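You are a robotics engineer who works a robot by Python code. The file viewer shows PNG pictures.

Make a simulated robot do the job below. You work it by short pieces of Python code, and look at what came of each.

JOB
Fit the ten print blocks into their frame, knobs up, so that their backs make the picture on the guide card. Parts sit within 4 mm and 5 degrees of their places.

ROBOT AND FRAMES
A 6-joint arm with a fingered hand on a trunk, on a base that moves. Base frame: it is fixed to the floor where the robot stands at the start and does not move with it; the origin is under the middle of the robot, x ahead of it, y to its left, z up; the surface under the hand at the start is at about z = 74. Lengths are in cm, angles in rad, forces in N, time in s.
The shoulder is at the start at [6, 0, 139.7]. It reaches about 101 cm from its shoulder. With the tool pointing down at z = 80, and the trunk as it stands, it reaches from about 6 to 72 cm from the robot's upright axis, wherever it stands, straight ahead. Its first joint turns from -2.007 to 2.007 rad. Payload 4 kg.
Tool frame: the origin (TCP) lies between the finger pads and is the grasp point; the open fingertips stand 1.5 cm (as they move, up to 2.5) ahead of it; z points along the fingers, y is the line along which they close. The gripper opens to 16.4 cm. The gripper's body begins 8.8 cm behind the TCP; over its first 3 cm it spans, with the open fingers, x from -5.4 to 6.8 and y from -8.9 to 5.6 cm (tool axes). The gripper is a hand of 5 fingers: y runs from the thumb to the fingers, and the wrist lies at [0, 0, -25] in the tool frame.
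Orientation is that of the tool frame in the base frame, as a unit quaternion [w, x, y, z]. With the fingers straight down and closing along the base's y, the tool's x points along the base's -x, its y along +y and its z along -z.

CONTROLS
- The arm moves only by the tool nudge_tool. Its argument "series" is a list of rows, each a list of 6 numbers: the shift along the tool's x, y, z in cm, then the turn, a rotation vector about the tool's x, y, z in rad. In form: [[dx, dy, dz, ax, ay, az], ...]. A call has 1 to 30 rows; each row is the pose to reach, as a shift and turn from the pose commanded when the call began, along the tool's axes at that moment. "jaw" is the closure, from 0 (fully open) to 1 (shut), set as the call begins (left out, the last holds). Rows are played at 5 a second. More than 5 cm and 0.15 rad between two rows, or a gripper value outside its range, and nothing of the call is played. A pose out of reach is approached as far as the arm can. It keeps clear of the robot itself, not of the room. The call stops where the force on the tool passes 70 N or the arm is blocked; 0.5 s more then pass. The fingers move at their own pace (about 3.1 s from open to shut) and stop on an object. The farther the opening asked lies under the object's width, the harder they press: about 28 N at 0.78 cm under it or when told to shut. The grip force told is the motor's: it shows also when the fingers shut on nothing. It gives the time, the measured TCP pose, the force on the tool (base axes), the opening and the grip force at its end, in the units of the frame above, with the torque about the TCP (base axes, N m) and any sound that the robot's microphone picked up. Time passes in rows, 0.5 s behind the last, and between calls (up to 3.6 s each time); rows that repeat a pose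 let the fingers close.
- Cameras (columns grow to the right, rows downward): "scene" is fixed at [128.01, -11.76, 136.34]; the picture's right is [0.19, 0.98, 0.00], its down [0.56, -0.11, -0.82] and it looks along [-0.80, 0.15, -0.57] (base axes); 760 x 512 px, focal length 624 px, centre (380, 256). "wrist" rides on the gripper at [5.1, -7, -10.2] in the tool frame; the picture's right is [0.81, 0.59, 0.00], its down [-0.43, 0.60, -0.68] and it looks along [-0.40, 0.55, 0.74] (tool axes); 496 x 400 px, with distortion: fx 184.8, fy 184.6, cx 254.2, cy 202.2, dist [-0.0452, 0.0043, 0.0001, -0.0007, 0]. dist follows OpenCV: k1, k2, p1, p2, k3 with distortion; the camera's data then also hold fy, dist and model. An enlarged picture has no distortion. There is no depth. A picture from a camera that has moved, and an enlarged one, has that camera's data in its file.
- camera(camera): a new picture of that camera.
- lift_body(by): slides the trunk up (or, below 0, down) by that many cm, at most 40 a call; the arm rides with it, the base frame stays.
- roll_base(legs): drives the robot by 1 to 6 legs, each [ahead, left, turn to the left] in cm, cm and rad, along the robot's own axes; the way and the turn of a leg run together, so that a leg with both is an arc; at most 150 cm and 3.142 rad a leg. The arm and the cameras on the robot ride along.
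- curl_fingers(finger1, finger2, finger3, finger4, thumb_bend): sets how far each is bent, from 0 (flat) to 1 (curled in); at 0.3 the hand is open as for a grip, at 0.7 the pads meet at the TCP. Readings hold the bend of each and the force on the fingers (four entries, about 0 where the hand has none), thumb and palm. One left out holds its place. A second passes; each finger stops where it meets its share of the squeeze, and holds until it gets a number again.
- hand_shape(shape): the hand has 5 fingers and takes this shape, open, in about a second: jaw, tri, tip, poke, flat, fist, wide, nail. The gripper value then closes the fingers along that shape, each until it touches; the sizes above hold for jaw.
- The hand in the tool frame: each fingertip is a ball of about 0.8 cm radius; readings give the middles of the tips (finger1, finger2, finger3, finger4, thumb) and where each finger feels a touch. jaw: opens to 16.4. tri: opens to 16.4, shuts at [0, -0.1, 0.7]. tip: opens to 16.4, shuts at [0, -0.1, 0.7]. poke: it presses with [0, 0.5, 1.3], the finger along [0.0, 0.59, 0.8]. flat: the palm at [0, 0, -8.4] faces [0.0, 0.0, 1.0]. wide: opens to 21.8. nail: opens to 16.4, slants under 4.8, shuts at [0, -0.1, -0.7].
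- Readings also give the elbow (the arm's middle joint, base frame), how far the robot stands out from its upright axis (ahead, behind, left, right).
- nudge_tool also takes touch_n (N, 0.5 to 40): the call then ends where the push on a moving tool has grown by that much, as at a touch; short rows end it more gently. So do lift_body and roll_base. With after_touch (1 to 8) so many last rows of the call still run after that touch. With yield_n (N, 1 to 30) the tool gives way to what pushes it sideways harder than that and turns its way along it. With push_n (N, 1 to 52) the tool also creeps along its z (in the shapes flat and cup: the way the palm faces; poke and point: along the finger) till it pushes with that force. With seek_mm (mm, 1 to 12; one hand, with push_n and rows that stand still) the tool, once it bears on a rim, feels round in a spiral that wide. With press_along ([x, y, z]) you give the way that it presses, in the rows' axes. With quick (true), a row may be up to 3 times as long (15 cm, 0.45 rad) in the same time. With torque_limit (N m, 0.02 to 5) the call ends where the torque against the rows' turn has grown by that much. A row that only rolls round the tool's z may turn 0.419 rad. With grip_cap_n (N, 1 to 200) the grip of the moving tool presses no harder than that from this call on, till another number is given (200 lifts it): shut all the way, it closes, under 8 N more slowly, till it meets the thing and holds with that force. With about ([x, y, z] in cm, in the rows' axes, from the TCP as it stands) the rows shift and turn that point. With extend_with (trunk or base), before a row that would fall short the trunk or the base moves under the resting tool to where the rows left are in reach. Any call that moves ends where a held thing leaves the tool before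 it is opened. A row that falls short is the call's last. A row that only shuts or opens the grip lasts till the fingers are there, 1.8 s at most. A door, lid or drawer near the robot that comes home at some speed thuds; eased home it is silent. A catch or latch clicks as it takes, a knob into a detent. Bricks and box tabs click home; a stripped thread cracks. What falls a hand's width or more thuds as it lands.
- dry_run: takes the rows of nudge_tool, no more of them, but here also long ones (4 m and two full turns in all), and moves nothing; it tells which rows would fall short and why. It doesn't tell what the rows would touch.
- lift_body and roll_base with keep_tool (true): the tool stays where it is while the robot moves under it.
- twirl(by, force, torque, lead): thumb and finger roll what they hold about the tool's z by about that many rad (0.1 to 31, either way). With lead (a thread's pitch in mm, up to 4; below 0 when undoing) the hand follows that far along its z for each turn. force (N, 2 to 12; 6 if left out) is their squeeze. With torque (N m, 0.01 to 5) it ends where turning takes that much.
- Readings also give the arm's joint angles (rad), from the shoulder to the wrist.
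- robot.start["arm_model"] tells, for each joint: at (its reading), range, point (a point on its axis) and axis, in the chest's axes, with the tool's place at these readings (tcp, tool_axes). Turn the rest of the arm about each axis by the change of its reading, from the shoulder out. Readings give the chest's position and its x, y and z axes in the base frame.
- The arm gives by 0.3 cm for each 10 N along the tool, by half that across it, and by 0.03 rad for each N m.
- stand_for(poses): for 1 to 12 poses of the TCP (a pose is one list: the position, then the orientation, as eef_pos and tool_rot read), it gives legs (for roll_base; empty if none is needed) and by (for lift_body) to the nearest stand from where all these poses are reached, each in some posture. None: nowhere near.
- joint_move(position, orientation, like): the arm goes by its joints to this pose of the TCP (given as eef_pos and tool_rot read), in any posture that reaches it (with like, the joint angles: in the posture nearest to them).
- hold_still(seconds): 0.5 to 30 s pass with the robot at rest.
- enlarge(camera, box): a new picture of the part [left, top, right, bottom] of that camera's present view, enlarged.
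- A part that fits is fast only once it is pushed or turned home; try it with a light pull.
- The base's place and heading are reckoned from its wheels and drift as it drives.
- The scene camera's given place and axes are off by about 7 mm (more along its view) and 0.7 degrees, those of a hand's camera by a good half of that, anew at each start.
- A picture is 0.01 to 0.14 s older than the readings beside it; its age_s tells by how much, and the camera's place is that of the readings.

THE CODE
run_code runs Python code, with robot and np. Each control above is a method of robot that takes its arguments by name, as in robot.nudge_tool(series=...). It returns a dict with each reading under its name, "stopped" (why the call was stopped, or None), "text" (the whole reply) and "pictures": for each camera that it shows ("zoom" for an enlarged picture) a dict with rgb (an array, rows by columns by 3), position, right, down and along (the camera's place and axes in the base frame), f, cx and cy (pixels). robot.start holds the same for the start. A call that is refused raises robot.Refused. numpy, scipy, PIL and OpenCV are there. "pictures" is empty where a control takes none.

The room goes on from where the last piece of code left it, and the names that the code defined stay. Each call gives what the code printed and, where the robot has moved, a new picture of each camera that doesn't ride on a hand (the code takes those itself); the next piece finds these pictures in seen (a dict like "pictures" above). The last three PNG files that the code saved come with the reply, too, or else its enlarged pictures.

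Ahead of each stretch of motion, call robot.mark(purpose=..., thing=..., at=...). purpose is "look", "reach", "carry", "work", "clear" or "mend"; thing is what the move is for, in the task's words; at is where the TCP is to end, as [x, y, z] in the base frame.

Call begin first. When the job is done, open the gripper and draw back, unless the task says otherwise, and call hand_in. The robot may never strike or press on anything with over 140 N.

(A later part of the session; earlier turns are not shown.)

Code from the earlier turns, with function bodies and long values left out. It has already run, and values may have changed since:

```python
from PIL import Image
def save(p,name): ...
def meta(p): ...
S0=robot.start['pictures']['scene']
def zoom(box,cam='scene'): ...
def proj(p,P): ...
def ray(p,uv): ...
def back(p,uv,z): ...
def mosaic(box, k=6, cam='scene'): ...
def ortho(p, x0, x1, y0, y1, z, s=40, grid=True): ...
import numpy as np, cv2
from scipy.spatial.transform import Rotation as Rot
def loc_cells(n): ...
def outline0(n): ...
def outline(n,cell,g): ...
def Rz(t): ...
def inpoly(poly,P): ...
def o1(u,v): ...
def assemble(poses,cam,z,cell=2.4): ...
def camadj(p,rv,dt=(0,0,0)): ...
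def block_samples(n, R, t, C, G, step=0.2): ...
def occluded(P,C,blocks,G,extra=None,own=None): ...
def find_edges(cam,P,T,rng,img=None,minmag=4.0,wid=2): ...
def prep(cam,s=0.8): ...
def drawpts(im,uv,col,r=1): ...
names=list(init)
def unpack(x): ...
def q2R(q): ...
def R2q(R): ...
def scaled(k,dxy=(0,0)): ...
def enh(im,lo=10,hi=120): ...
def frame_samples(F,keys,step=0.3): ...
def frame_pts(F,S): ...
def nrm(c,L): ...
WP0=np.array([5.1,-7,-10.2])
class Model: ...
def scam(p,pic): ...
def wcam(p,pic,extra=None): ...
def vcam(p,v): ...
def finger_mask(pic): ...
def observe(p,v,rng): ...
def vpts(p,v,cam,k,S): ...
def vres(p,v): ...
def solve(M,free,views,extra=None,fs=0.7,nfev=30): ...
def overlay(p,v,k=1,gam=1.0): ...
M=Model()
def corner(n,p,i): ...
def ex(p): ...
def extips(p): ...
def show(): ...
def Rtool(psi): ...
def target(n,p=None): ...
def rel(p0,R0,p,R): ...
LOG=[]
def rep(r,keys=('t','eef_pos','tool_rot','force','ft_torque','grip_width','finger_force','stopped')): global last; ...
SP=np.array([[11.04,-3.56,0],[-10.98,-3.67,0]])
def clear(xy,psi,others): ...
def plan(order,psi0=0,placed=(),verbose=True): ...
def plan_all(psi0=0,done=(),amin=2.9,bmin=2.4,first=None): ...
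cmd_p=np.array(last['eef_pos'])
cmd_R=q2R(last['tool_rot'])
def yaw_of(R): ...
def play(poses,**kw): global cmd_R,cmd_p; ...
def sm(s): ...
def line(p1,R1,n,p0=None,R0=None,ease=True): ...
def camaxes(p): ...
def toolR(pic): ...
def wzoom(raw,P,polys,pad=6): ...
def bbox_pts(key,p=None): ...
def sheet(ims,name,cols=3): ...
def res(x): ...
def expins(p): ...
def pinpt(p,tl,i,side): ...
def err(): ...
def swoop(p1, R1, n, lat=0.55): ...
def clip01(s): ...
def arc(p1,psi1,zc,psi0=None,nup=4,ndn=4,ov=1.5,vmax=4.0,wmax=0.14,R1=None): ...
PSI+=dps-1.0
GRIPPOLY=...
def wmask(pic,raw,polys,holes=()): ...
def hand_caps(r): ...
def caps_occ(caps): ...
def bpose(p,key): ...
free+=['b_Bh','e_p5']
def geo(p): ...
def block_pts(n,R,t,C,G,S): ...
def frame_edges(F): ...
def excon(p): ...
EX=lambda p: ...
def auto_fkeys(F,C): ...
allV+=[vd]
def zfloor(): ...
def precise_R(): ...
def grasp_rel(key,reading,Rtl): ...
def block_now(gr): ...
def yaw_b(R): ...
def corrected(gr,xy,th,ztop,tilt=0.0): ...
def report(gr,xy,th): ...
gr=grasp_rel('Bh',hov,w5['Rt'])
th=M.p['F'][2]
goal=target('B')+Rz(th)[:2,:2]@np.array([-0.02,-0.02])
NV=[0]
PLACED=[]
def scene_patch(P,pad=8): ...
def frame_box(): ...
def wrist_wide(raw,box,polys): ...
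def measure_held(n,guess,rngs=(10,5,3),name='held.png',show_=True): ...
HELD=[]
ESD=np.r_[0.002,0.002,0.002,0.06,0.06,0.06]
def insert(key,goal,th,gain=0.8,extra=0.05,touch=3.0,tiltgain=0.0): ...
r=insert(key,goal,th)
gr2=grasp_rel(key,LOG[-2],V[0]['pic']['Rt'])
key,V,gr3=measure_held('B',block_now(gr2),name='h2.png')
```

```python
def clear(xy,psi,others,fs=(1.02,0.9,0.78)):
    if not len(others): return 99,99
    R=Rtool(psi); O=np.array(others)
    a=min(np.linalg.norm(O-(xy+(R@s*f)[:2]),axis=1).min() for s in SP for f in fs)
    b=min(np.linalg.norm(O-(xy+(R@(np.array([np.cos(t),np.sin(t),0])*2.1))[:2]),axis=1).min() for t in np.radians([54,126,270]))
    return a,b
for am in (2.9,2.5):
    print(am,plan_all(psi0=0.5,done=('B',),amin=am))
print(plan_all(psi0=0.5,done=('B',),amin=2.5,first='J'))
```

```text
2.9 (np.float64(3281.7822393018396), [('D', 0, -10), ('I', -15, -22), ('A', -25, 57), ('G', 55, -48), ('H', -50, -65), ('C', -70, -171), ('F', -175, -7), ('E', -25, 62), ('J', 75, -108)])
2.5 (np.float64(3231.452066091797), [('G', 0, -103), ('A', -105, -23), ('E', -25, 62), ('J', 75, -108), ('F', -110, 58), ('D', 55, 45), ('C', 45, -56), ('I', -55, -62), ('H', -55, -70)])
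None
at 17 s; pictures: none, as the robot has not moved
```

```python
def conflicts(n,ps,pe,done):
    xy=M.p['b_'+n][:2]; out=[]
    for m in names:
        if m==n: continue
        if m not in done:
            a,b=clear(xy,ps,[M.p['b_'+m][:2]],(1.02,0.92))
            if a<2.9 or b<2.4: out.append(('tray',m,round(a,1),round(b,1)))
        a,b=clear(target(n),pe,[target(m)])
        if a<2.9 or b<2.4: out.append(('frame',m,round(a,1),round(b,1)))
    return [(o[0],o[1],float(o[2]),float(o[3])) for o in out]
for ps in range(-60,31,10): print('J',ps,ps-183,conflicts('J',ps,ps-183,'B'))
for ps in range(-175,-125,5): print('A',ps,ps+82,conflicts('A',ps,ps+82,'B'))
```

```text
J -60 -243 []
J -50 -233 [('frame', 'A', 6.7, 2.2), ('tray', 'H', 1.4, 9.7)]
J -40 -223 [('frame', 'A', 6.9, 1.9), ('tray', 'H', 0.6, 9.8), ('frame', 'I', 2.4, 6.7)]
J -30 -213 [('frame', 'A', 7.1, 1.5), ('tray', 'H', 2.3, 9.5), ('frame', 'I', 1.5, 7.1)]
J -20 -203 [('frame', 'A', 7.4, 1.2), ('frame', 'F', 2.4, 11.1), ('frame', 'H', 2.5, 6.4), ('frame', 'I', 1.8, 7.0)]
J -10 -193 [('frame', 'A', 7.8, 0.8), ('frame', 'F', 0.4, 11.5), ('frame', 'H', 1.9, 6.8), ('frame', 'I', 2.8, 6.6)]
J 0 -183 [('frame', 'A', 8.2, 0.5), ('frame', 'F', 1.8, 11.2), ('frame', 'H', 2.2, 6.5)]
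J 10 -173 [('frame', 'A', 8.6, 0.3), ('frame', 'D', 1.3, 12.3)]
J 20 -163 [('frame', 'A', 8.2, 0.5), ('frame', 'D', 1.8, 12.2)]
J 30 -153 [('frame', 'A', 7.8, 0.9), ('frame', 'C', 2.4, 6.2)]
A -175 -93 [('frame', 'J', 7.0, 1.7)]
A -170 -88 [('frame', 'J', 6.9, 1.9)]
A -165 -83 [('tray', 'D', 2.6, 10.8), ('frame', 'J', 6.8, 2.1)]
A -160 -78 [('frame', 'B', 2.6, 6.4), ('tray', 'D', 1.6, 10.9), ('frame', 'J', 6.7, 2.2)]
A -155 -73 [('frame', 'B', 2.1, 6.6), ('tray', 'D', 0.6, 11.1)]
A -150 -68 [('frame', 'B', 1.9, 6.8), ('tray', 'D', 0.5, 11.1)]
A -145 -63 [('frame', 'B', 1.9, 6.8), ('tray', 'D', 1.5, 10.9)]
A -140 -58 [('frame', 'B', 2.1, 6.6), ('tray', 'D', 2.5, 10.7)]
A -135 -53 [('frame', 'B', 2.5, 6.4), ('frame', 'J', 6.7, 2.2)]
A -130 -48 [('frame', 'J', 6.8, 2.1)]
at 17 s; pictures: none, as the robot has not moved
```

```python
for ps in range(-45,-15,5): print('A',ps,ps+82,conflicts('A',ps,ps+82,'B'))
for ps in range(60,101,5): print('J',ps,ps-183,conflicts('J',ps,ps-183,'BA'))
print(plan_all(psi0=-105,done=('B','A','J'),amin=2.9))
print(plan_all(psi0=-105,done=('B','A','J'),amin=2.5))
```

```text
A -45 37 [('frame', 'D', 0.5, 11.7), ('frame', 'J', 7.4, 1.2)]
A -40 42 [('frame', 'D', 1.3, 11.5), ('frame', 'J', 7.3, 1.4)]
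A -35 47 [('frame', 'D', 2.3, 11.4), ('frame', 'J', 7.1, 1.6)]
A -30 52 [('frame', 'J', 7.0, 1.8)]
A -25 57 [('frame', 'J', 6.9, 1.9)]
A -20 62 [('tray', 'D', 2.4, 10.8), ('frame', 'J', 6.8, 2.1)]
J 60 -123 [('frame', 'A', 6.9, 1.9), ('tray', 'E', 1.3, 11.0)]
J 65 -118 [('frame', 'A', 6.8, 2.1), ('tray', 'E', 2.3, 10.8)]
J 70 -113 [('frame', 'A', 6.7, 2.3)]
J 75 -108 []
J 80 -103 []
J 85 -98 []
J 90 -93 [('frame', 'A', 6.7, 2.4)]
J 95 -88 [('frame', 'A', 6.7, 2.2)]
J 100 -83 [('frame', 'A', 6.8, 2.0)]
(np.float64(2114.613714578488), [('D', -105, -115), ('F', -140, 28), ('I', 40, 33), ('G', 40, -63), ('H', -55, -70), ('C', -70, -171), ('E', -170, -83)])
(np.float64(2018.6517012174663), [('G', -105, -208), ('F', -205, -37), ('E', -40, 47), ('C', 45, -56), ('I', -55, -62), ('H', -55, -70), ('D', -70, -80)])
at 17 s; pictures: none, as the robot has not moved
```

```python
LABEL={'A':'yellow corner','B':'red and pink U','C':'orange and red T','D':'pink and teal L','E':'spiral centre','F':'cream spiral L','G':'blue and violet L','H':'small leaf','I':'pink leaf','J':'long orange leaf'}
def thing(n): return 'print block (%s)'%LABEL[n]
OPEN=0.84
def release_and_reach(prev,n,psi,zc=82.0,zh=81.0,jaw=OPEN):
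    global PSI
    xy=M.p['b_'+n][:2]
    robot.mark(purpose='clear',thing=thing(prev),at=[float(cmd_p[0]),float(cmd_p[1]),float(cmd_p[2])])
    r=play([(cmd_p,cmd_R)]*2,jaw=jaw)
    assert r['grip_width']>1.8 and not r['stopped']
    robot.mark(purpose='reach',thing=thing(n),at=[float(xy[0]),float(xy[1]),77.9])
    path=arc(np.r_[xy,zh],psi,zc,nup=4,ndn=3,ov=1.0); print('   rows',len(path))
    r=play(path); PSI=psi; return r
def set_placed(n,key):
    b=M.p['b_'+key]; M.p['b_'+n+'f']=np.array([b[0],b[1],b[2]]); PLACED.append(n)
set_placed('B',key)
r=release_and_reach('B','A',-26); print(r['bend'],r['fingertips'])
MF2=mosaic([295,295,480,470]); save(MF2,'MF2.png')
w6=robot.camera(camera='wrist')['pictures']['wrist']; Image.fromarray(cv2.resize(w6['rgb'],None,fx=2,fy=2,interpolation=cv2.INTER_CUBIC)).save('wrist.png')
```

```text
t=18.9 | eef_pos=[63.3, -5.72, 78.18] | tool_rot=[-0.001, -0.004, 1.0, -0.001] | force=[-0.5, -0.1, -0.7] | ft_torque=[-0.02, 0.01, 0.0] | grip_width=2.63 | finger_force=0.1 | stopped=None
   err to cmd [-0.09 -0.01 -0.  ] yaw 0.46 sound None
   rows 13
t=21.8 | eef_pos=[45.77, -2.87, 81.08] | tool_rot=[0.001, 0.224, 0.975, -0.002] | force=[0.2, 0.3, 0.1] | ft_torque=[0.0, -0.04, 0.0] | grip_width=2.63 | finger_force=0.1 | stopped=None
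   err to cmd [0.1  0.14 0.08] yaw -25.88 sound None
[0.0, 0.64, 0.64, 0.0, 0.63] [[11.28, -3.67, -1.05], [1.16, 1.66, 0.64], [-1.25, 1.67, 0.7], [-11.21, -3.69, -1.09], [0.01, -2.08, 0.65]]
at 22 s; pictures: scene, MF2.png, wrist.png
```

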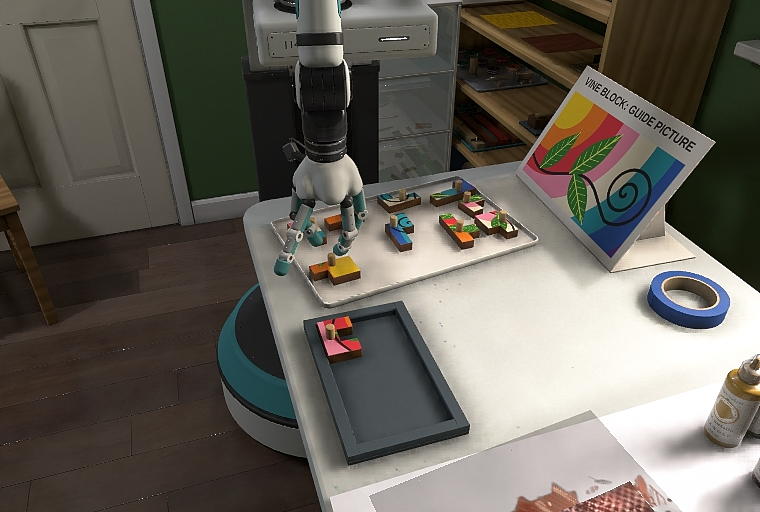

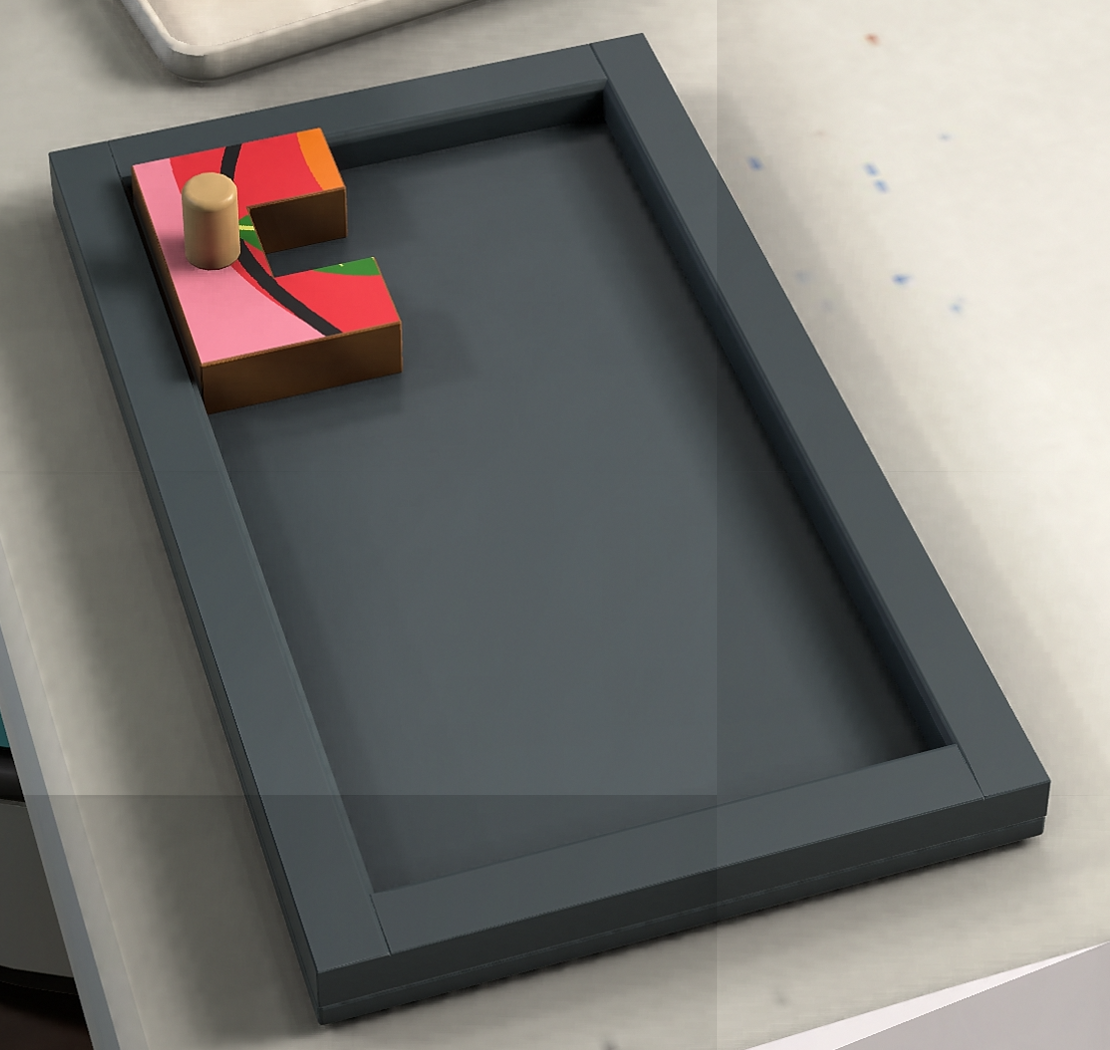

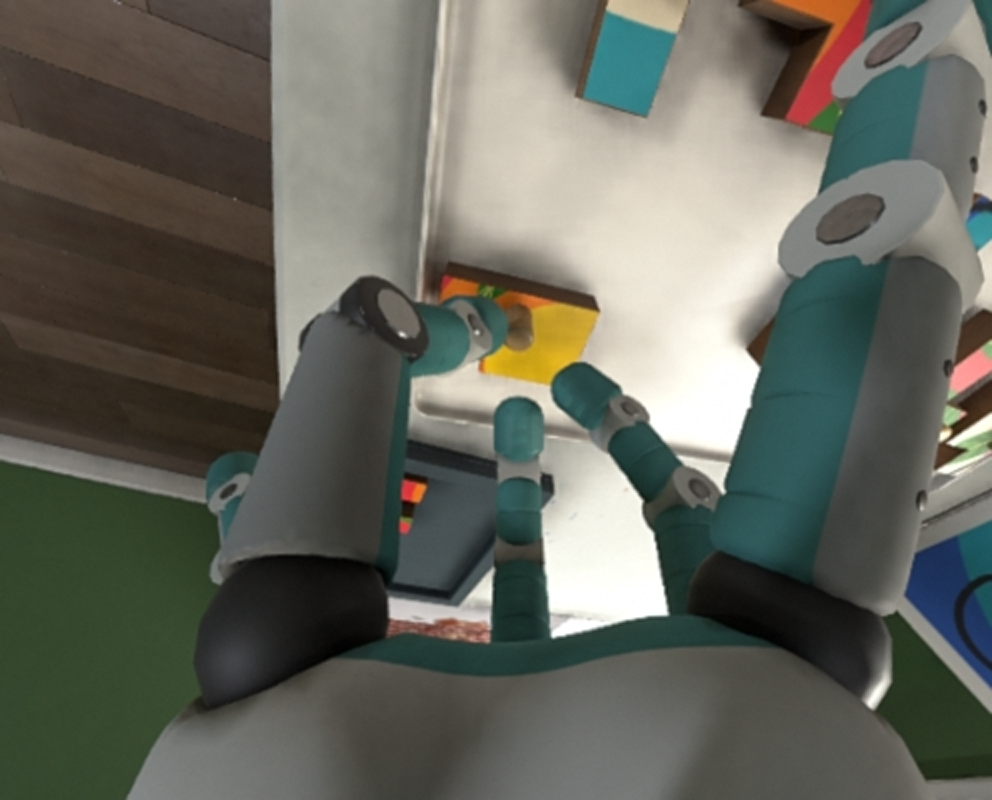

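```python
OPENPOLY=[[(60,400),(95,345),(97,305),(103,285),(100,230),(125,222),(148,165),(168,140),(186,134),(205,148),(240,144),(257,160),(252,178),(208,191),(203,290),(198,316),(243,316),(244,205),(258,195),(274,205),(277,316),(330,305),(322,260),(296,222),(273,198),(277,181),(296,177),(325,197),(358,232),(385,130),(408,85),(415,35),(432,0),(496,0),(496,100),(490,145),(452,300),(450,345),(480,400)]]
def frame_occ(F):
    def f(P,d):
        ts=np.arange(0.12,3,0.06); L=(P[:,None,:]+ts[None,:,None]*d[:,None,:]-np.r_[F[:2],F[3]])@Rz(F[2])
        ax,ay=abs(L[...,0]),abs(L[...,1])
        return ((ax<F[4]/2)&(ay<F[5]/2)&((ax>F[6]/2-0.03)|(ay>F[7]/2-0.03))&(L[...,2]<0.05)).any(1)
    return f
def observe(p,v,rng):
    cam=vcam(p,v); prep(v['pic'],v.get('sg',0.8)); cam['sm']=v['pic']['sm']; G=geo(p); C=cam['position']; obs=[]
    Ball={k[0]:bpose(p,k) for k in v.get('present',v['blocks'])}
    def unmasked(e):
        if v.get('mask') is None: return np.ones(len(e),bool)
        H,W=v['mask'].shape; return ~v['mask'][np.clip(e[:,1].astype(int),0,H-1),np.clip(e[:,0].astype(int),0,W-1)]
    for k in v['blocks']:
        n=k[0]; R,t=bpose(p,k); S=block_samples(n,R,t,C,G,v.get('step',0.25))
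        P,T=block_pts(n,R,t,C,G,S)
        fr=(P-C)@cam['along']>3
        S,P,T=S[fr],P[fr],T[fr]
        if len(S)<4: continue
        e,nv,ok,mag=find_edges(cam,P,T,rng); m=ok&unmasked(e)
        if m.sum()<4: continue
        S,P,e,nv=S[m],P[m],e[m],nv[m]
        m=~occluded(P,C,Ball,G,v.get('occ'),own=n)
        if t[0]>55:
            d=C-P; m&=~frame_occ(p['F'])(P,d/np.linalg.norm(d,axis=1)[:,None])
            # top edges that lie against a placed neighbour: keep only where the neighbour's edge is well apart in the picture
        if m.sum()>=4: obs.append((k,S[m],e[m],nv[m]))
    if v.get('fkeys'):
        S=frame_samples(p['F'],v['fkeys']); P,T=frame_pts(p['F'],S)
        e,nv,ok,mag=find_edges(cam,P,T,rng,minmag=1.5,wid=4); m=ok&unmasked(e)&((P-C)@cam['along']>3)
        if Ball or v.get('occ'): m&=~occluded(P,C,Ball,G,v.get('occ'))
        if m.sum()>3: obs.append(('frame',[s for s,o in zip(S,m) if o],e[m],nv[m]))
    v['obs']=obs
def inframe(n,b=None):
    b=M.p['b_'+n+'f'] if b is None else b; F=M.p['F']
    d=Rz(F[2])[:2,:2].T@(b[:2]-target(n)); return np.r_[d,(b[2]-F[2]+np.pi)%(2*np.pi)-np.pi]
def measure_placed(pic=None,rngs=(5,3,2),name='placed.png',fit=None):
    pic=mosaic([295,285,480,470]) if pic is None else pic
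    keys=[m+'f' for m in PLACED]
    v=dict(type='s',pic=pic,blocks=keys,present=keys,id='pl',occ=caps_occ(hand_caps(last)),step=0.15,sg=0.7,fkeys=['top-x','top+x','top-y','top+y'])
    for rng in rngs:
        observe(M.p,v,rng); solve(M,['b_'+k for k in keys],[v],fs=0.5)
    rr=vres(M.p,v); nf=len(v['obs'][-1][1]); ks=np.array([s[0] for s in v['obs'][-1][1]])
    print('   frame edge residuals px',{str(a):round(float(np.median(rr[-nf:][ks==a])),2) for a in sorted(set(ks))},'blocks',round(float(np.median(abs(rr[:-nf]))),2))
    for m in PLACED: print('   ',m,'off (frame axes) cm, rad',np.round(inframe(m),3))
    if name: Image.fromarray(overlay(M.p,v)).save(name)
    return v
vP1=measure_placed(MF2)
solve(M,['b_Bf','dzf'],[vP1]); print(M.p['dzf'],M.sd['dzf'],inframe('B'))
def check_pick(n,polys=OPENPOLY,name='pick.png'):
    NV[0]+=1; eid='q%d'%NV[0]; key=n+'t%d'%NV[0]
    raw=robot.camera(camera='wrist')['pictures']['wrist']; raw['Rt']=toolR(raw)
    M.p['b_'+key]=M.p['b_'+n].copy(); M.p['e_'+eid]=np.zeros(6); M.prior['e_'+eid]=(np.zeros(6),ESD)
    M.prior['b_'+key]=(M.p['b_'+n].copy(),np.array([0.1,0.1,0.03]))
    pres=[m for m in names if m not in PLACED and m!=n]+[key]; P=bbox_pts(key)
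    za=wzoom(raw,P,polys,pad=10); zs=scene_patch(P)
    V=[dict(type='w',pic=za,blocks=[key],present=pres,id=eid,mask=za['mask'],w=0.6,step=0.2),
       dict(type='s',pic=zs,blocks=[key],present=pres,id='s'+eid,occ=caps_occ(hand_caps(last)),step=0.2)]
    for rng in (10,5,3):
        for v in V: observe(M.p,v,rng)
        solve(M,['b_'+key,'e_'+eid],V,fs=max(rng/4,0.6))
    st_=[(len(x:=vres(M.p,v)),round(float(np.median(abs(x))),2) if len(x) else 0) for v in V]
    moved=M.p['b_'+key]-M.p['b_'+n]
    print('   pick',n,'moved',np.round(moved,3),'e',np.round(M.p['e_'+eid],3),st_)
    sheet([overlay(M.p,V[0],1.3),overlay(M.p,V[1])],name)
    ok=st_[0][0]>40 and st_[0][1]<0.5 and np.linalg.norm(moved[:2])<0.15
    return ok,key,V,np.array(last['eef_pos'])+M.p['e_'+eid][3:]
ok,keyA,VA,ptrue=check_pick('A'); print(ok,ptrue,cmd_p)
```

```text
frame edge residuals px {'top+x': -0.62, 'top+y': 0.1, 'top-x': -0.03, 'top-y': 0.11} blocks 0.25
    B off (frame axes) cm, rad [-0.02   0.005 -0.004]
[0.04752886] [0.14428185] [ 0.03006101 -0.00502998 -0.00407724]
   pick A moved [-0.005 -0.004  0.001] e [ 0.001 -0.001  0.     0.039  0.042  0.002] [(138, 0.13), (216, 0.2)]
True [45.80916982 -2.82755793 81.08218651] [45.66524193 -3.0052472  81.        ]
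at 22 s; pictures: placed.png, pick.png
```

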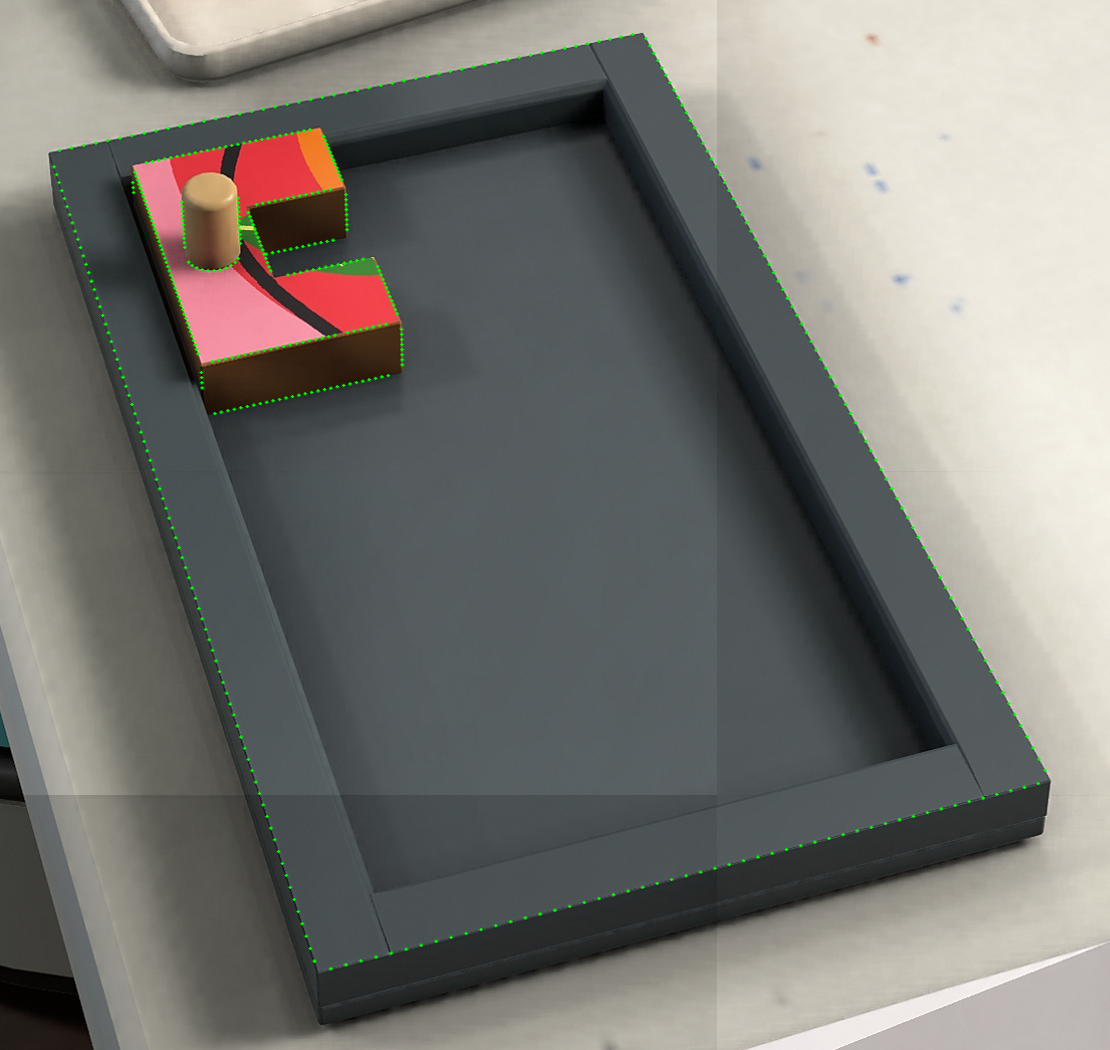

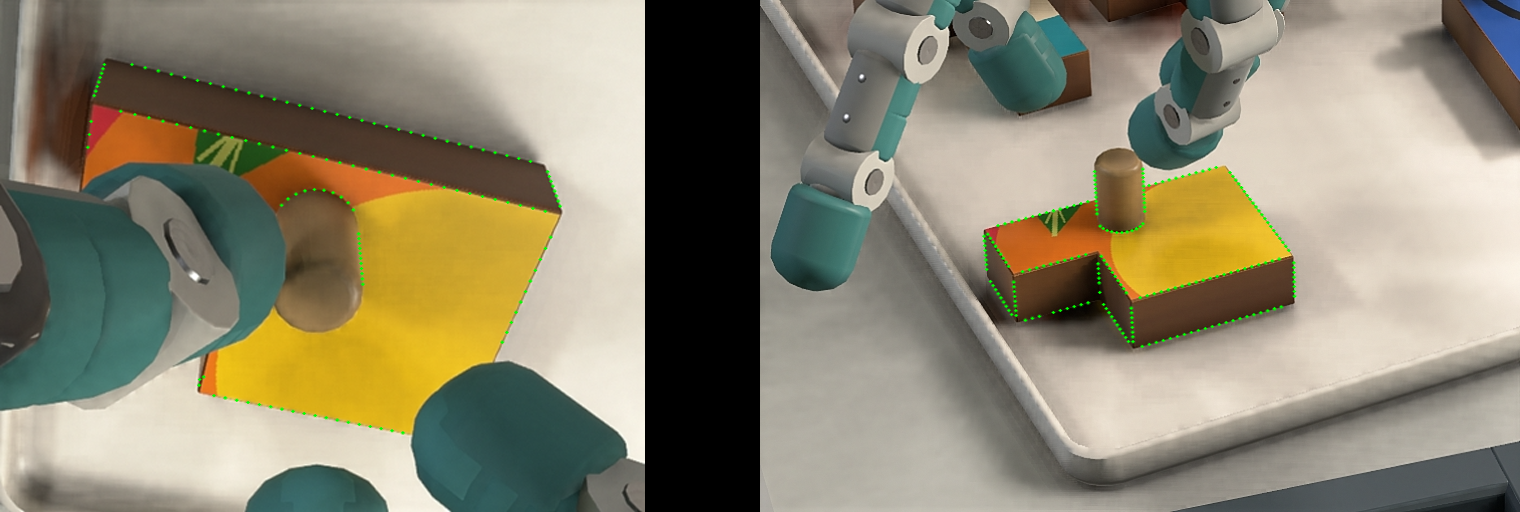

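```python
M.p['dzf']=np.zeros(1); M.prior['dzf']=(np.zeros(1),0.05); solve(M,['b_Bf'],[vP1])
GC=np.array([0.0,0.135,0.0])
def pick(n,key,ptrue,gh=1.86,cap=14):
    b=M.p['b_'+key]; g=np.r_[b[:2],M.p['zt'][0]+gh]-cmd_R@GC
    robot.mark(purpose='reach',thing=thing(n),at=[float(a) for a in g])
    r=play(swoop(g-(ptrue-cmd_p),cmd_R,6,0.5),touch_n=5)
    assert not r['stopped']
    r=play([(cmd_p,cmd_R)]*2,jaw=1.0,grip_cap_n=cap)
    print('   ',r['bend'],r['finger forces'])
    assert 0.8<r['grip_width']<1.5 and min(r['finger forces'][1],r['finger forces'][2],r['finger forces'][4])>2
    Rt_=precise_R(); R,t=bpose(M.p,key)
    return (Rt_.T@R,np.array([GC[0],GC[1],r['eef_pos'][2]-M.p['zt'][0]]))
def carry(n,key,dpsi,goal=None,zc=82.4,gap=0.45,gr=None,nup=4,ov=1.2):
    global PSI
    goal=target(n) if goal is None else goal
    d=np.degrees(M.p['F'][2]-M.p['b_'+key][2]); d+=360*np.round((dpsi-d)/360)
    psi=PSI+d; R1=Rz(np.radians(d))@cmd_R
    p=np.r_[goal,zfloor()+3.2+gap]-R1@gr[1]-np.array([0.03,0.06,0])
    path=arc(p,psi,zc,nup=nup,ndn=4,ov=ov,R1=R1); print('   rows',len(path),'psi',round(psi,1))
    robot.mark(purpose='carry',thing=thing(n),at=[float(p[0]),float(p[1]),float(zfloor()+1.6+gr[1][2])])
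    if len(path)>30: play(path[:len(path)//2]); path=path[len(path)//2:]
    r=play(path); PSI=psi; print('   ',r['bend'],r['finger forces'],r['fingertips'][0],r['fingertips'][3]); return r
gr=pick('A',keyA,ptrue)
r=carry('A',keyA,82,gr=gr)
key,V,gr=measure_held('A',block_now(gr)); HELD.append((key,V)); print(gr[1]); report(gr,target('A'),M.p['F'][2])
```

```text
t=23.7 | eef_pos=[45.49, -3.35, 77.82] | tool_rot=[0.001, 0.223, 0.975, -0.002] | force=[0.3, 1.3, 1.2] | ft_torque=[0.04, -0.02, -0.03] | grip_width=2.63 | finger_force=0.2 | stopped=None
   err to cmd [ 0.03 -0.04 -0.03] yaw -25.77 sound None
t=25.6 | eef_pos=[45.48, -3.35, 77.83] | tool_rot=[0.001, 0.223, 0.975, -0.002] | force=[0.6, 1.1, -0.4] | ft_torque=[0.01, 0.0, 0.03] | grip_width=0.92 | finger_force=14.3 | stopped=None
   err to cmd [ 0.02 -0.04 -0.02] yaw -25.77 sound None
    [0.19, 0.68, 0.68, 0.19, 0.67] [0.0, 8.2, 8.2, 0.1, 13.1, 0.0]
   rows 19 psi 56.2
t=29.8 | eef_pos=[62.53, 1.52, 80.15] | tool_rot=[0.001, -0.471, 0.882, -0.002] | force=[-0.7, -0.4, -1.0] | ft_torque=[0.01, -0.01, -0.01] | grip_width=0.92 | finger_force=13.8 | stopped=None
   err to cmd [-0.12  0.02 -0.14] yaw 56.21 sound None
    [0.27, 0.68, 0.68, 0.28, 0.67] [0.0, 8.1, 8.5, 0.1, 12.8, 0.0] [8.95, -2.92, 0.51] [-8.93, -2.91, 0.54]
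   held Ah4 [ 6.2542e+01  1.5330e+00  1.4900e-01  7.8609e+01 -2.3000e-02 -1.7000e-02] sd [0.037 0.015 0.005 0.043 0.008 0.007] e [-0.     0.     0.    -0.007 -0.051  0.006] [(97, 0.21), (173, 0.17), (136, 0.23)]
[-1.58825418e-02  7.96726179e-07  1.54056519e+00]
   block off by [-0.004 -0.125] yaw 0.0357 bottom above floor 2.12 tilt [-0.017  0.023]
at 30 s; pictures: scene
```

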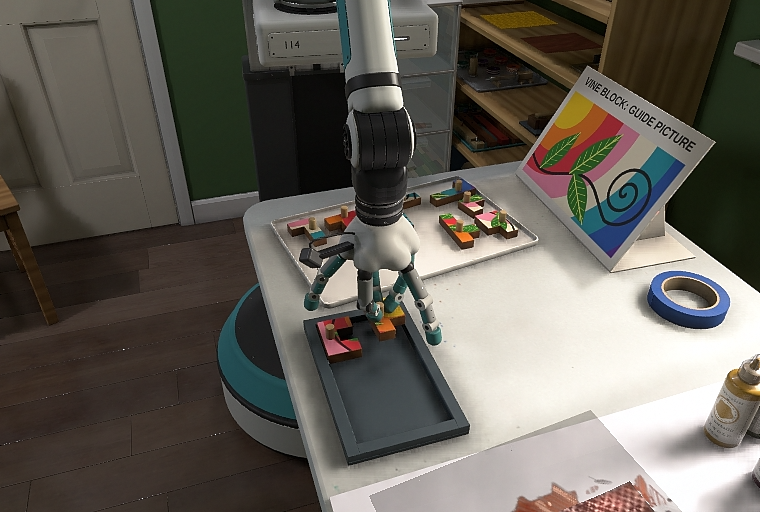

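View /workdir/runs/start0/held.png

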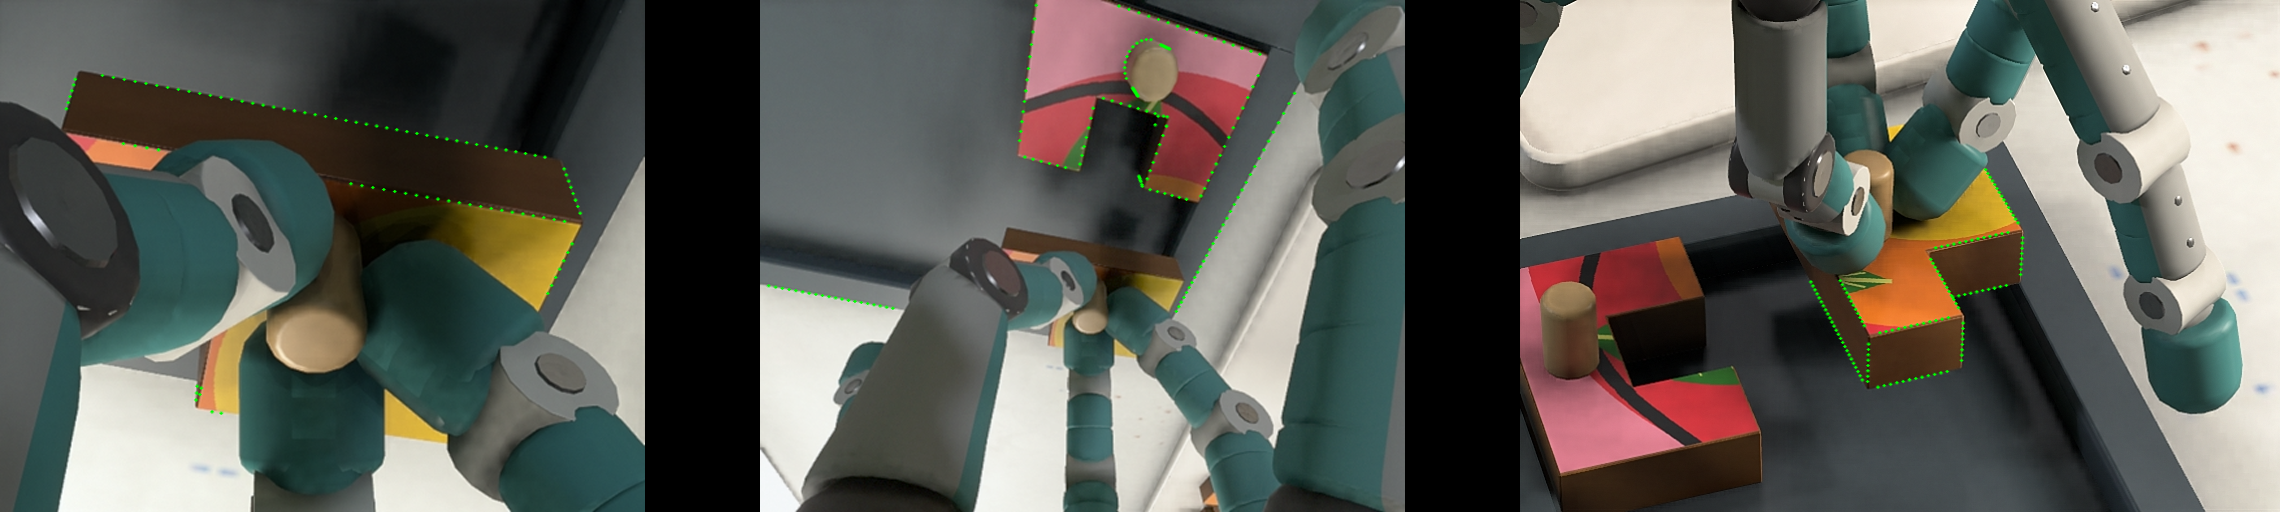

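```python
import time
def global_fit(extraV=(),extraF=()):
    global allV,free
    allV=allV+[v for v in extraV]; free=free+[k for k in extraF if k not in free]
    t=time.time(); solve(M,free,allV,extra=EX,nfev=6); show(); print('dzf',M.p['dzf'],M.sd.get('dzf'),'took',round(time.time()-t,1))
# pick view of A shares the block's first pose; seated views of B share its placed pose
for v in VA: v['obs']=[('A',)+o[1:] for o in v['obs']]
Vb=HELD[1][1]
for v in Vb: v['obs']=[(('Bf',)+o[1:]) if o[0]!='frame' else o for o in v['obs']]
vP1['obs']=vP1['obs'][:-1]
global_fit(VA+Vb+[vP1]+V,['e_'+VA[0]['id'],'e_'+Vb[0]['id'],'b_Bf','dzf','b_'+key,'e_'+V[0]['id']])
print({k:np.round(M.p[k][3:],3) for k in free if k.startswith('e_')}); print(inframe('B'),np.round(M.p['b_'+key],3),[round(float(np.median(abs(vres(M.p,v)))),2) for v in allV])
```

```text
s_rv [ 0.001  -0.0023 -0.006 ] +- [0.0006 0.0007 0.0023]
s_dt [ 0.1131  0.3967 -0.5162] +- [0.1171 0.1813 0.1469]
w_rv [ 0.0021 -0.0004  0.0014] +- [0.002  0.0015 0.0025]
w_dt [-0.5385  0.0958  0.0513] +- [0.0485 0.0465 0.1169]
G [2.3997 0.0786 1.606  0.6451 0.0583] +- [0.0019 0.004  0.009  0.0053 0.0051]
zt [76.024] +- [0.1178]
F [6.99579e+01 6.02000e-02 1.12100e-01 7.58995e+01 2.48283e+01 1.52322e+01
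 2.17070e+01 1.21115e+01 1.07940e+00 5.88500e-01 1.44800e-01] +- [0.0472 0.0553 0.0024 0.119  0.0352 0.0286 0.0314 0.0241 0.0172 0.0402
 0.0172]
tipo [ 0.165  -0.1997] +- [0.0704 0.1035]
dzf [-0.02806283] [0.02631408] took 14.0
{'e_p1': array([-0.006,  0.004, -0.022]), 'e_p2': array([-0.045, -0.009,  0.039]), 'e_p5': array([ 0.01 , -0.054, -0.031]), 'e_q3': array([ 0.009,  0.036, -0.   ]), 'e_q2': array([ 0.085, -0.003, -0.03 ]), 'e_q4': array([-0.031, -0.052, -0.012])}
[-0.05625626  0.01035111 -0.00428973] [ 6.2488e+01  1.5460e+00  1.4800e-01  7.8539e+01 -2.3000e-02 -1.6000e-02] [0.17, 0.17, 0.19, 0.09, 0.1, 0.18, 0.11, 0.25, 0.23, 0.1, 0.11, 0.1, 0.25, 0.17, 0.08, 0.22, 0.41, 0.14, 0.24, 0.21, 0.18, 0.22, 0.22]
at 30 s; pictures: none, as the robot has not moved
```

```python
def zfloor(): return M.p['F'][3]-M.p['F'][8]+M.p['dzf'][0]
def off(key,goal,th):
    Rb,tb=bpose(M.p,key); mid=tb-Rb[:,2]*1.2; F=M.p['F']
    o=outline(key[0],2.4,0.05); low=(np.c_[o,np.full(len(o),-1.6)]@Rb.T+tb)
    print('   off (frame axes)',np.round(Rz(F[2])[:2,:2].T@(mid[:2]-goal),3),'yaw',round((yaw_b(Rb)-th+np.pi)%(2*np.pi)-np.pi,4),'bottom over floor',np.round([low[:,2].min()-zfloor(),low[:,2].max()-zfloor()],2),'tilt',np.round(Rb[:2,2],3))
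def approach(key,goal,th,zb,tiltgain=1.0,gain=0.9,n=3):
    Rb,tb=bpose(M.p,key); mid=tb-Rb[:,2]*1.2
    dth=(th-yaw_b(Rb)+np.pi)%(2*np.pi)-np.pi; D=Rot.from_rotvec(tiltgain*np.cross(Rz(dth)@Rb[:,2],[0,0,1])).as_matrix()@Rz(dth)
    pm=tb+Rb[:,2]*1.7+Rb@np.zeros(3)-cmd_R@GC
    d=np.r_[gain*(goal-mid[:2]),zfloor()+zb+0.4-mid[2]]+D@(pm-mid)-(pm-mid)
    print('   correction',np.round(d,3),round(dth,4))
    return play(line(cmd_p+d,D@cmd_R,n),touch_n=4)
th=M.p['F'][2]; goal=target('A')+Rz(th)[:2,:2]@np.array([-0.03,0.02])
off(key,goal,th); gr=grasp_rel(key,last,V[0]['pic']['Rt'])
r=approach(key,goal,th,1.3)
key,V,gr=measure_held('A',block_now(gr)); HELD.append((key,V)); print(gr[1]); off(key,goal,th)
```

```text
off (frame axes) [-0.012 -0.136] yaw 0.036 bottom over floor [2.02 2.22] tilt [-0.016  0.023]
   correction [ 0.039  0.053 -0.85 ] -0.036
t=30.9 | eef_pos=[62.65, 1.48, 79.54] | tool_rot=[0.0, -0.455, 0.89, 0.014] | force=[0.1, -0.5, -1.0] | ft_torque=[0.03, -0.01, 0.05] | grip_width=0.92 | finger_force=14.0 | stopped=None
   err to cmd [-0.04 -0.07  0.1 ] yaw 54.16 sound None
   held Ah5 [ 6.2581e+01  1.6030e+00  1.0600e-01  7.7768e+01 -4.0000e-03  2.0000e-03] sd [0.035 0.014 0.005 0.04  0.007 0.007] e [-0.001  0.001 -0.    -0.059 -0.058 -0.038] [(96, 0.16), (175, 0.24), (140, 0.18)]
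[-0.03542165  0.08122548  1.77555253]
   off (frame axes) [ 0.068 -0.065] yaw -0.0057 bottom over floor [1.36 1.39] tilt [0.002 0.004]
at 31 s; pictures: scene
```

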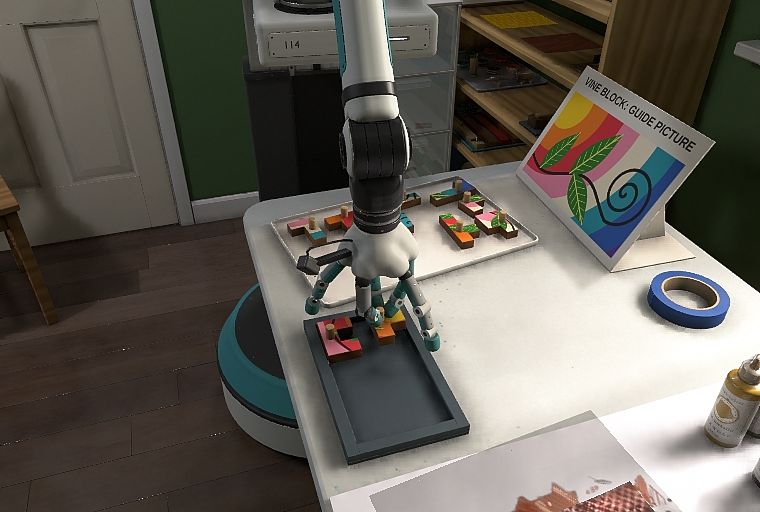

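```python
for kk,VV in HELD:
    pic=VV[0]['pic']; e=M.p['e_'+VV[0]['id']]; Rb,tb=bpose(M.p,kk)
    tcp=pic['position']-pic['Rt']@WP0
    print(kk,np.round(tcp,2),'rel',np.round(pic['Rt'].T@(tb-tcp-e[3:]),3))
print([l['eef_pos'] for l in LOG[-10:]])
r=insert(key,goal,th,gain=0.8); print(r['finger forces'],r['bend'])
key,V,gr=measure_held('A',block_now(gr)); HELD.append((key,V)); print(gr[1]); off(key,goal,th)
```

```text
Bh1 [63.3  -5.79 79.39] rel [-0.057  0.134  1.669]
Bh2 [63.1  -5.66 78.18] rel [-0.103  0.157  1.728]
Ah4 [62.5   1.58 80.17] rel [-0.03  -0.004  1.621]
Ah5 [62.64  1.59 79.44] rel [-3.300e-02  1.000e-03  1.636e+00]
[[43.1, 4.52, 77.8], [63.49, -5.51, 80.26], [63.32, -5.75, 79.37], [63.3, -5.73, 78.19], [63.3, -5.72, 78.18], [45.77, -2.87, 81.08], [45.49, -3.35, 77.82], [45.48, -3.35, 77.83], [62.53, 1.52, 80.15], [62.65, 1.48, 79.54]]
   correction [-0.059  0.046  0.   ] 0.0057 down 1.43
t=32.8 | eef_pos=[62.56, 1.58, 78.04] | tool_rot=[0.0, -0.456, 0.89, 0.014] | force=[0.0, -0.2, 1.4] | ft_torque=[0.02, 0.01, 0.01] | grip_width=0.92 | finger_force=13.9 | stopped=stopped in row 5: the force on the tool changed by as much as was asked; the commanded pose now lies on the row's line, as far along as the tool got
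   err to cmd [0. 0. 0.] yaw 54.27 sound None
[0.0, 8.3, 8.9, 0.0, 13.3, 0.1] [0.27, 0.68, 0.68, 0.28, 0.67]
   held Ah6 [ 6.254e+01  1.626e+00  1.070e-01  7.644e+01 -2.000e-03  3.000e-03] sd [0.037 0.015 0.005 0.042 0.008 0.008] e [ 0.     0.    -0.001 -0.065  0.055 -0.062] [(87, 0.1), (172, 0.39), (132, 0.24)]
[-5.26061598e-03 -1.42402342e-04  1.60126520e+00]
   off (frame axes) [ 0.029 -0.036] yaw -0.0054 bottom over floor [0.03 0.06] tilt [0.003 0.002]
at 33 s; pictures: scene
```

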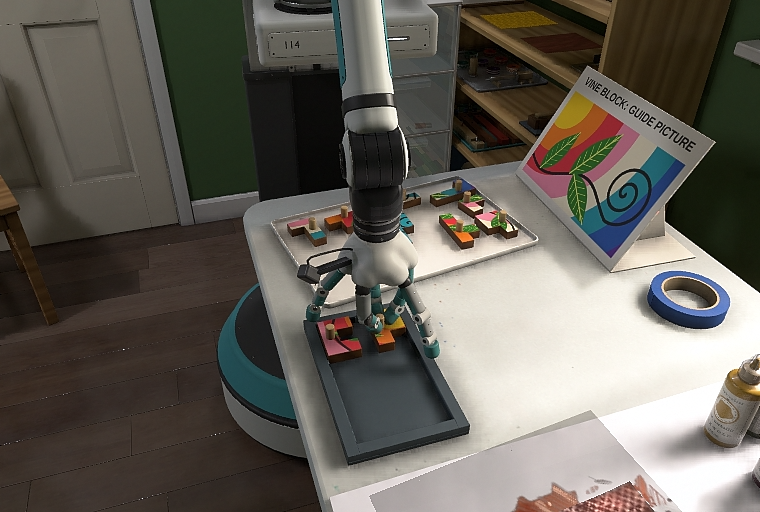

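```python
def play(poses,**kw):
    global cmd_p,cmd_R
    rows=[rel(cmd_p,cmd_R,p,R) for p,R in poses]; p0=cmd_p.copy(); R0=cmd_R
    r=robot.nudge_tool(series=rows,**kw)
    if r['stopped']:
        pm=np.array(r['eef_pos']); best=None
        for (a,Ra),(b,Rb_) in zip([(p0,R0)]+poses[:-1],poses):
            ab=b-a; s=clip01(((pm-a)@ab)/max(ab@ab,1e-9)); q=a+s*ab
            if best is None or np.linalg.norm(q-pm)<=best[0]: best=(np.linalg.norm(q-pm),q,Rot.from_rotvec(s*Rot.from_matrix(Rb_@Ra.T).as_rotvec()).as_matrix()@Ra)
        cmd_p,cmd_R=best[1],best[2]
    else: cmd_p,cmd_R=np.array(poses[-1][0],float),poses[-1][1]
    rep(r,('t','eef_pos','force','ft_torque','grip_width','stopped')); print('   err to cmd',np.round(np.array(r['eef_pos'])-cmd_p,2),'yaw',round(yaw_of(q2R(r['tool_rot'])),2),[l for l in r['text'].split('\n') if 'sound' in l or 'short' in l])
    return r
set_placed('A',key); PSI=yaw_of(cmd_R)
r=release_and_reach('A','J',78)
vP=measure_placed()
ok,keyP,VP,ptrue=check_pick('J'); print(ok,ptrue,cmd_p,np.round(precise_R()[:,2],4))
```

```text
t=34.5 | eef_pos=[62.55, 1.58, 78.02] | force=[0.4, -0.1, -0.9] | ft_torque=[0.0, 0.01, 0.0] | grip_width=2.69 | stopped=None
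   err to cmd [-0.01  0.   -0.02] yaw 54.27 []
   rows 16
t=38.0 | eef_pos=[39.66, 20.41, 81.1] | force=[0.3, -0.5, -0.7] | ft_torque=[0.03, -0.02, 0.02] | grip_width=2.7 | stopped=None
   err to cmd [-0.2  -0.03  0.1 ] yaw 78.07 []
   frame edge residuals px {'top+x': -1.1, 'top+y': 0.14, 'top-x': 0.11, 'top-y': 0.14} blocks 0.21
    B off (frame axes) cm, rad [-0.056  0.011 -0.003]
    A off (frame axes) cm, rad [-0.04  -0.004 -0.005]
   pick J moved [-0.01   0.004  0.   ] e [-0.    -0.    -0.     0.023 -0.025 -0.012] [(160, 0.11), (234, 0.16)]
True [39.68265518 20.38545701 81.08803908] [39.86213089 20.43935875 81.        ] [-3.e-04  5.e-04 -1.e+00]
at 38 s; pictures: scene, placed.png, pick.png
```

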